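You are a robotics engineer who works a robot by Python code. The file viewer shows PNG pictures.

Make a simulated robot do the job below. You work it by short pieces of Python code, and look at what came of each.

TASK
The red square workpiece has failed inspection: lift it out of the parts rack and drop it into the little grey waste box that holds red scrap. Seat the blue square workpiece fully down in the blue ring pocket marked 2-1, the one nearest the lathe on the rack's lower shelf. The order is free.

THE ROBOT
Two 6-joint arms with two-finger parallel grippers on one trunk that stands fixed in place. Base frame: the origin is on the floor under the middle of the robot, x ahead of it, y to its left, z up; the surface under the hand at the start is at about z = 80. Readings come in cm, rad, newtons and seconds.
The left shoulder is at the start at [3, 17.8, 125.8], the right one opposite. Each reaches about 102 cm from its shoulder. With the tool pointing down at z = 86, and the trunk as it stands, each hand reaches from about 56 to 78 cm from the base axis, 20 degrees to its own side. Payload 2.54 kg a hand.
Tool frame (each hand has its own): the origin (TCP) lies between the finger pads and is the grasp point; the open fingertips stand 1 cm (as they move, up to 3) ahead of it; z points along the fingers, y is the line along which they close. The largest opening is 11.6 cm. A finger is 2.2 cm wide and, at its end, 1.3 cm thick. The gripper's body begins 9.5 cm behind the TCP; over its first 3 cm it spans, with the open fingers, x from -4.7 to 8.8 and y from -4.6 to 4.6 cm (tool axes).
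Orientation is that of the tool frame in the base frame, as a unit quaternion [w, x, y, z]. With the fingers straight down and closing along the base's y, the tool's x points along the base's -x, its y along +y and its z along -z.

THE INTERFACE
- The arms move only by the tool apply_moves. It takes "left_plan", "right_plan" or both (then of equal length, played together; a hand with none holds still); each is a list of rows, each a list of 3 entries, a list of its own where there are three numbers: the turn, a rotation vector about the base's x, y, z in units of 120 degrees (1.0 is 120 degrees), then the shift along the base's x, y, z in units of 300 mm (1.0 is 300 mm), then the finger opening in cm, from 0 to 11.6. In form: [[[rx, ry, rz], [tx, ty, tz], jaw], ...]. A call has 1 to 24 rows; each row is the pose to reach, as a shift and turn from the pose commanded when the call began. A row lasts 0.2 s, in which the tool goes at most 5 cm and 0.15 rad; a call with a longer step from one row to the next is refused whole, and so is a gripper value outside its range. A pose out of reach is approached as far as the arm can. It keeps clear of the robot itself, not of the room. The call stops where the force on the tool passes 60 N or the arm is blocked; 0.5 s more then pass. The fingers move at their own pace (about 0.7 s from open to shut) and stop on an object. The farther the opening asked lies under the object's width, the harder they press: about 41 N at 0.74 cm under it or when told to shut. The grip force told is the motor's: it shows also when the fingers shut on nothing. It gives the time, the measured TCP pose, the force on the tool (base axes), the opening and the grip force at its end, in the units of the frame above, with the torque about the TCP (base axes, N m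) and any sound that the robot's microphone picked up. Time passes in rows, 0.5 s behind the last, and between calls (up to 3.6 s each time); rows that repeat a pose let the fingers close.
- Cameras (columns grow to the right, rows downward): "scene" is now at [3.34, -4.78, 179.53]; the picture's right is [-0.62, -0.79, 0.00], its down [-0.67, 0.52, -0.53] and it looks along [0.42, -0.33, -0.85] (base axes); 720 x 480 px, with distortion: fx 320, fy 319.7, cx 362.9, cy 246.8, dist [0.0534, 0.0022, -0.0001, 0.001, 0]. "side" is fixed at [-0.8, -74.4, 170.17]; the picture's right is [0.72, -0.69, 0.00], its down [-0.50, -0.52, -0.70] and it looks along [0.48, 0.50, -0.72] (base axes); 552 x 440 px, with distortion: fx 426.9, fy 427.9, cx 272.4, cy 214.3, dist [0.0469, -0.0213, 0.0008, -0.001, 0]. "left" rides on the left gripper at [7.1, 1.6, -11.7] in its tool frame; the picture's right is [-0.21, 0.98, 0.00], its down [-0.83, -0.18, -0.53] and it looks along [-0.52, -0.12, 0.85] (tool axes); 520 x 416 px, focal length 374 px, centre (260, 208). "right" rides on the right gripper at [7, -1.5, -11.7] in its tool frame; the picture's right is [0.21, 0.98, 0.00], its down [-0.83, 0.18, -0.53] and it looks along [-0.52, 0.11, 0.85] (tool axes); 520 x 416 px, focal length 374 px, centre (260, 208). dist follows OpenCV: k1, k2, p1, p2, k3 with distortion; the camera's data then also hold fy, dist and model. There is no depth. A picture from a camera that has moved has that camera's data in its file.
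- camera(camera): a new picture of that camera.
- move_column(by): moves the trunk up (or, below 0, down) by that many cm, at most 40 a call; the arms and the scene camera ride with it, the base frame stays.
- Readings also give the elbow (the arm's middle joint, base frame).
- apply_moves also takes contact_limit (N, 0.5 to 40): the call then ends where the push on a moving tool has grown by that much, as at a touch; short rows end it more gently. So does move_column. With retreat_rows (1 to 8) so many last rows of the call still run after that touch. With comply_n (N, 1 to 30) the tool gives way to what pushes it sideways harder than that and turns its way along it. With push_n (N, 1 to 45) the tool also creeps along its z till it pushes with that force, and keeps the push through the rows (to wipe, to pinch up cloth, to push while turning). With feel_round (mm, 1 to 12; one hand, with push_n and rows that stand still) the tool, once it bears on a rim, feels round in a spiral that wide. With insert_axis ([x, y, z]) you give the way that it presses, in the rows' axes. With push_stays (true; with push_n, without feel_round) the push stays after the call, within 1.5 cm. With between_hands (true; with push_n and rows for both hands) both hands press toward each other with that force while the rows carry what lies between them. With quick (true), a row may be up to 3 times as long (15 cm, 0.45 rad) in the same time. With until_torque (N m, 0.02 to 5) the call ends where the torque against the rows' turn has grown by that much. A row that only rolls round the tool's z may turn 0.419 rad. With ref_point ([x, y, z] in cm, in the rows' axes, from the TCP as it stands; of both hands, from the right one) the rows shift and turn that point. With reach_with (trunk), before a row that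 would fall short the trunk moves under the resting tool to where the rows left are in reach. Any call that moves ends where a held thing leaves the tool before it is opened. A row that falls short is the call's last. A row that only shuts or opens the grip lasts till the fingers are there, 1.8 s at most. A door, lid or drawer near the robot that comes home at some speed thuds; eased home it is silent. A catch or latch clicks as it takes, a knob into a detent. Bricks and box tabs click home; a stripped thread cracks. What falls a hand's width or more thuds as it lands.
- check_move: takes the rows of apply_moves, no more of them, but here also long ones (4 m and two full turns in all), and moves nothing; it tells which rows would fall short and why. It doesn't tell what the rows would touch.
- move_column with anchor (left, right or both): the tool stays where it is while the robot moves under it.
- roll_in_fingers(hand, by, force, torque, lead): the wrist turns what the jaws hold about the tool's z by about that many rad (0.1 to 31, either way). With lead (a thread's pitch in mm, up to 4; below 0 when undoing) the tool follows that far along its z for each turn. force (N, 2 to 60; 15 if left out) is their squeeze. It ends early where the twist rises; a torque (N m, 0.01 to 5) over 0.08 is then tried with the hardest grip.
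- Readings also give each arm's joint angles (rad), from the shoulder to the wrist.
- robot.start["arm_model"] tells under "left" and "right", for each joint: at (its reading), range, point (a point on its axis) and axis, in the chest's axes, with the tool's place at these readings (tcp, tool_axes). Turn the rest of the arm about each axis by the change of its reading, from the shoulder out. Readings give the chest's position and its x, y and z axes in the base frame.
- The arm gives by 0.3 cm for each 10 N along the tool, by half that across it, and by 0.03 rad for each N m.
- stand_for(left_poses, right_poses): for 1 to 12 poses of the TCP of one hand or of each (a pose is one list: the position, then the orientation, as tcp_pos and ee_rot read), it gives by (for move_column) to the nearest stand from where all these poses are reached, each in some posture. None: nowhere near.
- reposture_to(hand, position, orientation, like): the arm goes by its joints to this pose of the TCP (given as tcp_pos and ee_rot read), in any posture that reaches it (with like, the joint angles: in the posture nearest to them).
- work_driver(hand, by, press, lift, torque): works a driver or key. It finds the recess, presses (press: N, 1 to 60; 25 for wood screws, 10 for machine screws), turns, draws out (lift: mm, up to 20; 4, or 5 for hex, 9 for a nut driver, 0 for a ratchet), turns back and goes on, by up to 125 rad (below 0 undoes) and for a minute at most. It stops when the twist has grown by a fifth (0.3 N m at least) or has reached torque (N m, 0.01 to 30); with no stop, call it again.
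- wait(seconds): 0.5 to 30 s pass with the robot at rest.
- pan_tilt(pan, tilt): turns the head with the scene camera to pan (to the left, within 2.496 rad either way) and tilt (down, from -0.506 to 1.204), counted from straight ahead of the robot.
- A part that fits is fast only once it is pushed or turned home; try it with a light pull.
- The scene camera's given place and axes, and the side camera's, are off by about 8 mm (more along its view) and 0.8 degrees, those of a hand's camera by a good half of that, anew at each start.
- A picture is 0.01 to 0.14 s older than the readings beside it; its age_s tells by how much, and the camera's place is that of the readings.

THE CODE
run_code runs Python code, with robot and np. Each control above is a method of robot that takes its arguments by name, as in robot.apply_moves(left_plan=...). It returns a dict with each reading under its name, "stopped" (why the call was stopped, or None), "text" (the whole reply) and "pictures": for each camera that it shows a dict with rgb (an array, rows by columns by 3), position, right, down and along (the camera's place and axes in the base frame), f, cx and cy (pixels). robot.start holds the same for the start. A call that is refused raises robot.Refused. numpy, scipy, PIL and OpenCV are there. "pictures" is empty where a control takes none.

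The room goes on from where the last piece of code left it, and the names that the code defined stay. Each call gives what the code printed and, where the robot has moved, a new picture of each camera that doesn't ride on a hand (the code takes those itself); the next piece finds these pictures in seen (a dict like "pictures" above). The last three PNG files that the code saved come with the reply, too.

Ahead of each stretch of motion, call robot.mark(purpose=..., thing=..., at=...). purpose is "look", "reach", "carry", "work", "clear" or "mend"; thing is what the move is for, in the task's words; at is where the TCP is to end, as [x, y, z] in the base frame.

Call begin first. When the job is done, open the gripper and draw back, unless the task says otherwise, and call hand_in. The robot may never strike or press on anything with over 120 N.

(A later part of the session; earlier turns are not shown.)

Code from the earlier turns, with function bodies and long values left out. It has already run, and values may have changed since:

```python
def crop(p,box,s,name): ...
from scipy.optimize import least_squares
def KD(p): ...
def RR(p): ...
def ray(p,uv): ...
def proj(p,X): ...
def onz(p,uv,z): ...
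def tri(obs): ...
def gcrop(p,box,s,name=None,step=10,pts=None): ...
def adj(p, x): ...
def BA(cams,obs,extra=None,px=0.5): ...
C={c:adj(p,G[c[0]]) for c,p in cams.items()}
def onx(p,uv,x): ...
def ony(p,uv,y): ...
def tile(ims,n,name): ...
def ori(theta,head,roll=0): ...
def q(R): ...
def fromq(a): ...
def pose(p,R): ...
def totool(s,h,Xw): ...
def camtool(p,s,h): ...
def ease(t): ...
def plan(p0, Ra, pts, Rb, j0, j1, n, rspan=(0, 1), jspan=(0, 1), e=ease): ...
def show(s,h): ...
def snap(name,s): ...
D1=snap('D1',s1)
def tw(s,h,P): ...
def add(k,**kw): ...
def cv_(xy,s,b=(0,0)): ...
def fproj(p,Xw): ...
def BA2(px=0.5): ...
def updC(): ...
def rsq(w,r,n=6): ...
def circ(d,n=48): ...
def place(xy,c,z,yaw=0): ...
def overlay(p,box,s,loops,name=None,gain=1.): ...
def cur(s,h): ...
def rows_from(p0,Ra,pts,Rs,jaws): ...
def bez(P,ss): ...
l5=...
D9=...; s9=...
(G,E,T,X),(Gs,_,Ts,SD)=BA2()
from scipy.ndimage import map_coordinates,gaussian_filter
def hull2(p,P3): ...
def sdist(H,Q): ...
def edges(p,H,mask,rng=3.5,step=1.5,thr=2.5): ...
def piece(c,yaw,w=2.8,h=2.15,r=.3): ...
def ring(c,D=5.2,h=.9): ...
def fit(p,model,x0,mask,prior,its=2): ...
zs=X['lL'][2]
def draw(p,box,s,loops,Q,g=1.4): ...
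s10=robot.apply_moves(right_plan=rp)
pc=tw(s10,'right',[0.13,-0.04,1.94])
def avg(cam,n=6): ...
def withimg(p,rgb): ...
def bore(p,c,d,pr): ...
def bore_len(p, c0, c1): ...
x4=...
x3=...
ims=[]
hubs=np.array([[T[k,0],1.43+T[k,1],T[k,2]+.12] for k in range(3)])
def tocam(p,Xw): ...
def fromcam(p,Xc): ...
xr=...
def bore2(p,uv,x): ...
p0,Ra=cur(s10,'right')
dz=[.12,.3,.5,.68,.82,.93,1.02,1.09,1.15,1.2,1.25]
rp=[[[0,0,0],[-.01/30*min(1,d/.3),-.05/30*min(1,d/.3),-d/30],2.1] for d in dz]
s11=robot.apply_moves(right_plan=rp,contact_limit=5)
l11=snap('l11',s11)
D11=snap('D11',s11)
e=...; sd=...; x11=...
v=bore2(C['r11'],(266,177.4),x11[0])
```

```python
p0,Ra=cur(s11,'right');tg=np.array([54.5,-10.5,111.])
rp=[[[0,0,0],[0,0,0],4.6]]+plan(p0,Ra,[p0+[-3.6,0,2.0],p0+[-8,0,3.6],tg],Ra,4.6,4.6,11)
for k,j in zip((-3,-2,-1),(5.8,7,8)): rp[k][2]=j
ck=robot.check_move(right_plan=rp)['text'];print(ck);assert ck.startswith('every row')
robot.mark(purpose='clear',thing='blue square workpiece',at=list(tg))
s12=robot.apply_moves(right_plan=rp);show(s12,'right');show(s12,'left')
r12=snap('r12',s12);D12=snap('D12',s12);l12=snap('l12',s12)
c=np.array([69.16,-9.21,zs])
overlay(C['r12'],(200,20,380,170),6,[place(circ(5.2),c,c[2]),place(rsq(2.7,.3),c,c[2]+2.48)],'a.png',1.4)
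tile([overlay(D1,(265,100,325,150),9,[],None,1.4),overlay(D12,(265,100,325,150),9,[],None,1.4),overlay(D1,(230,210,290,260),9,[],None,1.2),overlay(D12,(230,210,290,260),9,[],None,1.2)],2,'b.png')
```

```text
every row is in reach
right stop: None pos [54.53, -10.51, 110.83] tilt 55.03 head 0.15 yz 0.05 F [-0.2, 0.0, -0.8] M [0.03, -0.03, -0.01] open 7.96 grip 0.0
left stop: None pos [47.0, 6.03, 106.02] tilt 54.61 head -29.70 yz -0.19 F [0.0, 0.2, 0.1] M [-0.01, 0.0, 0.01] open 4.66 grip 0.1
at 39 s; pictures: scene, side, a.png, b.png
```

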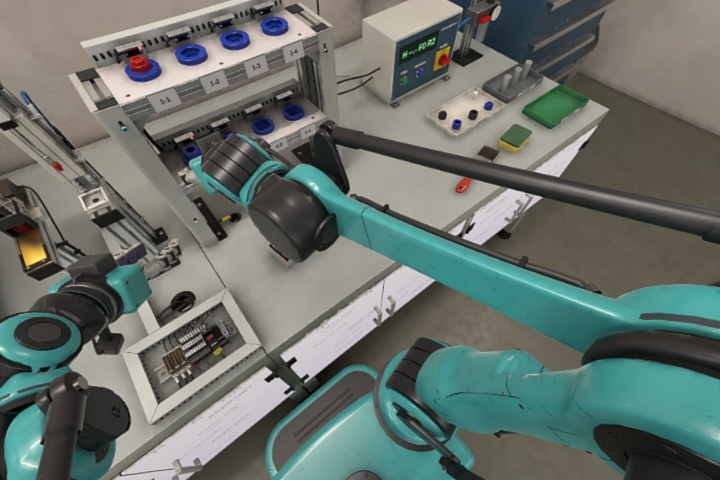

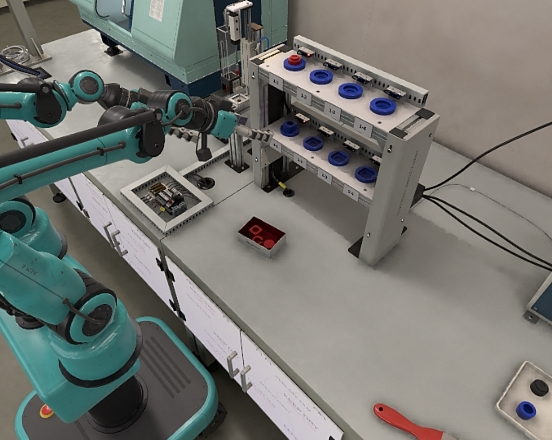

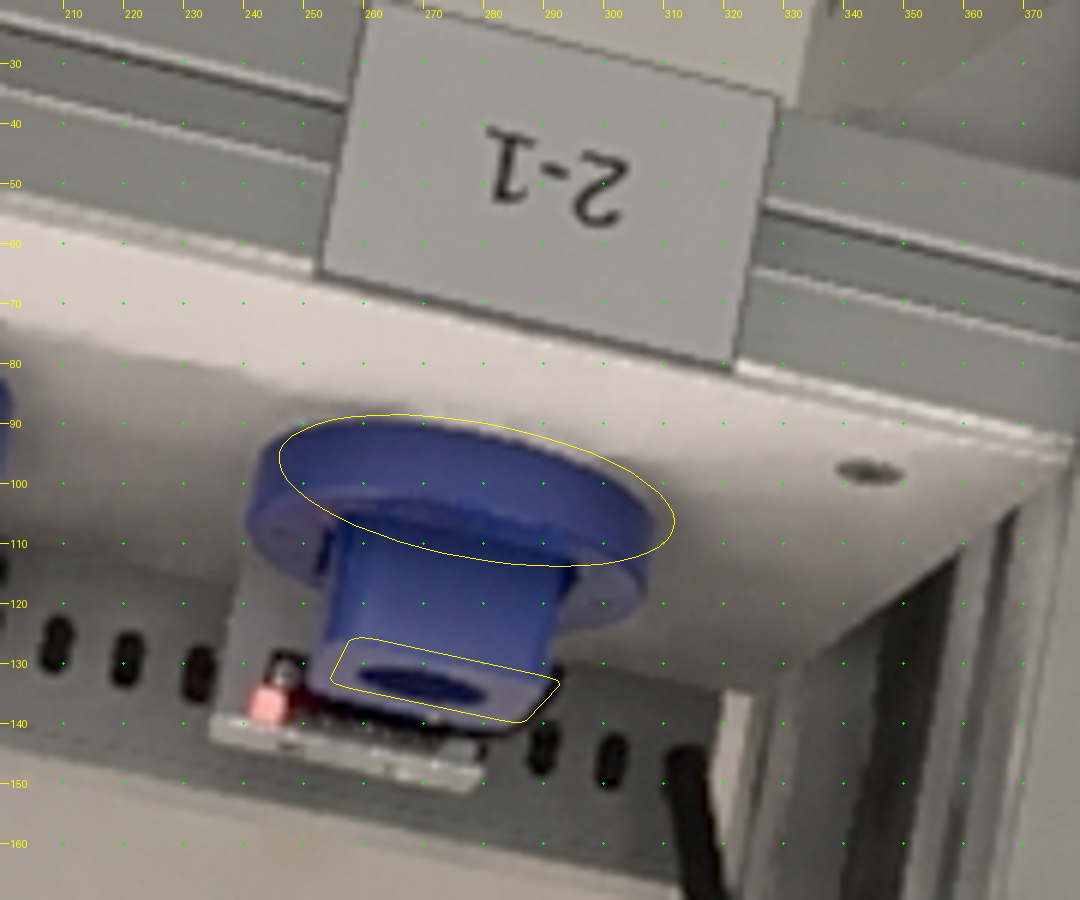

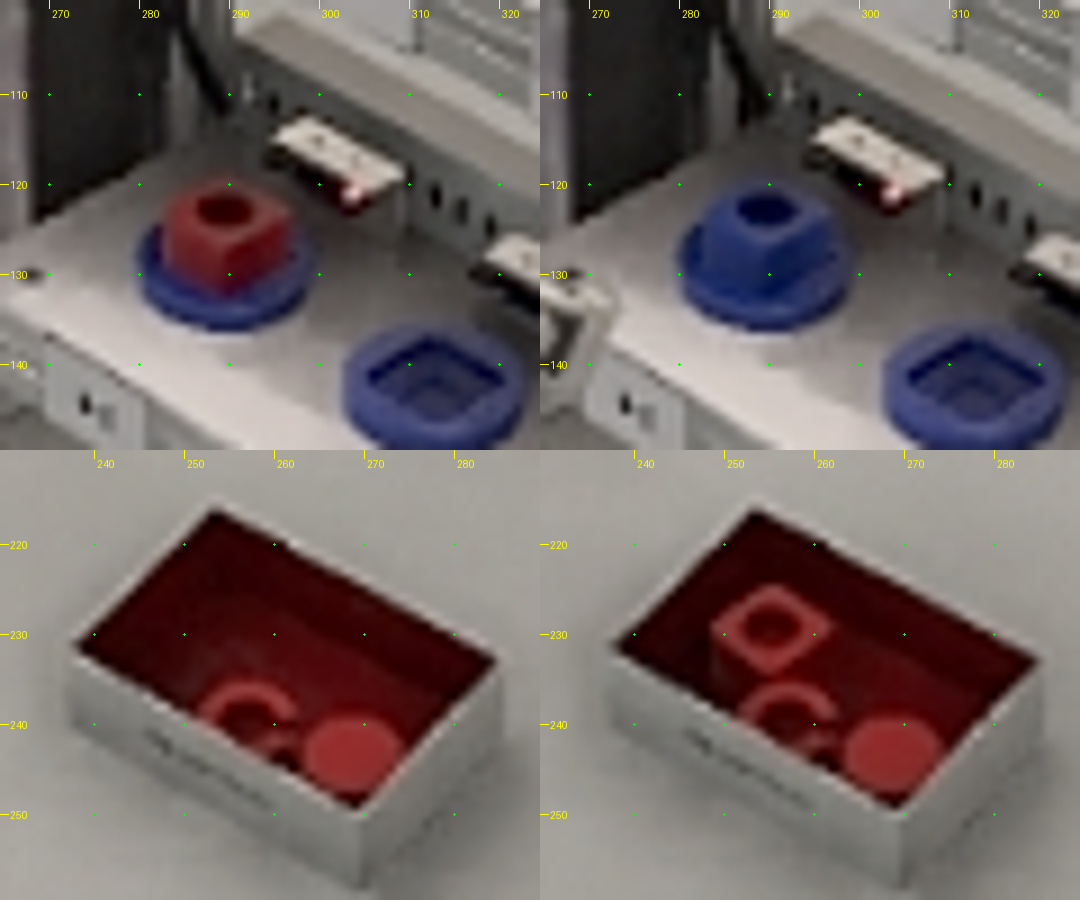

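Request:
hand_in()

```text
Handed in.
```

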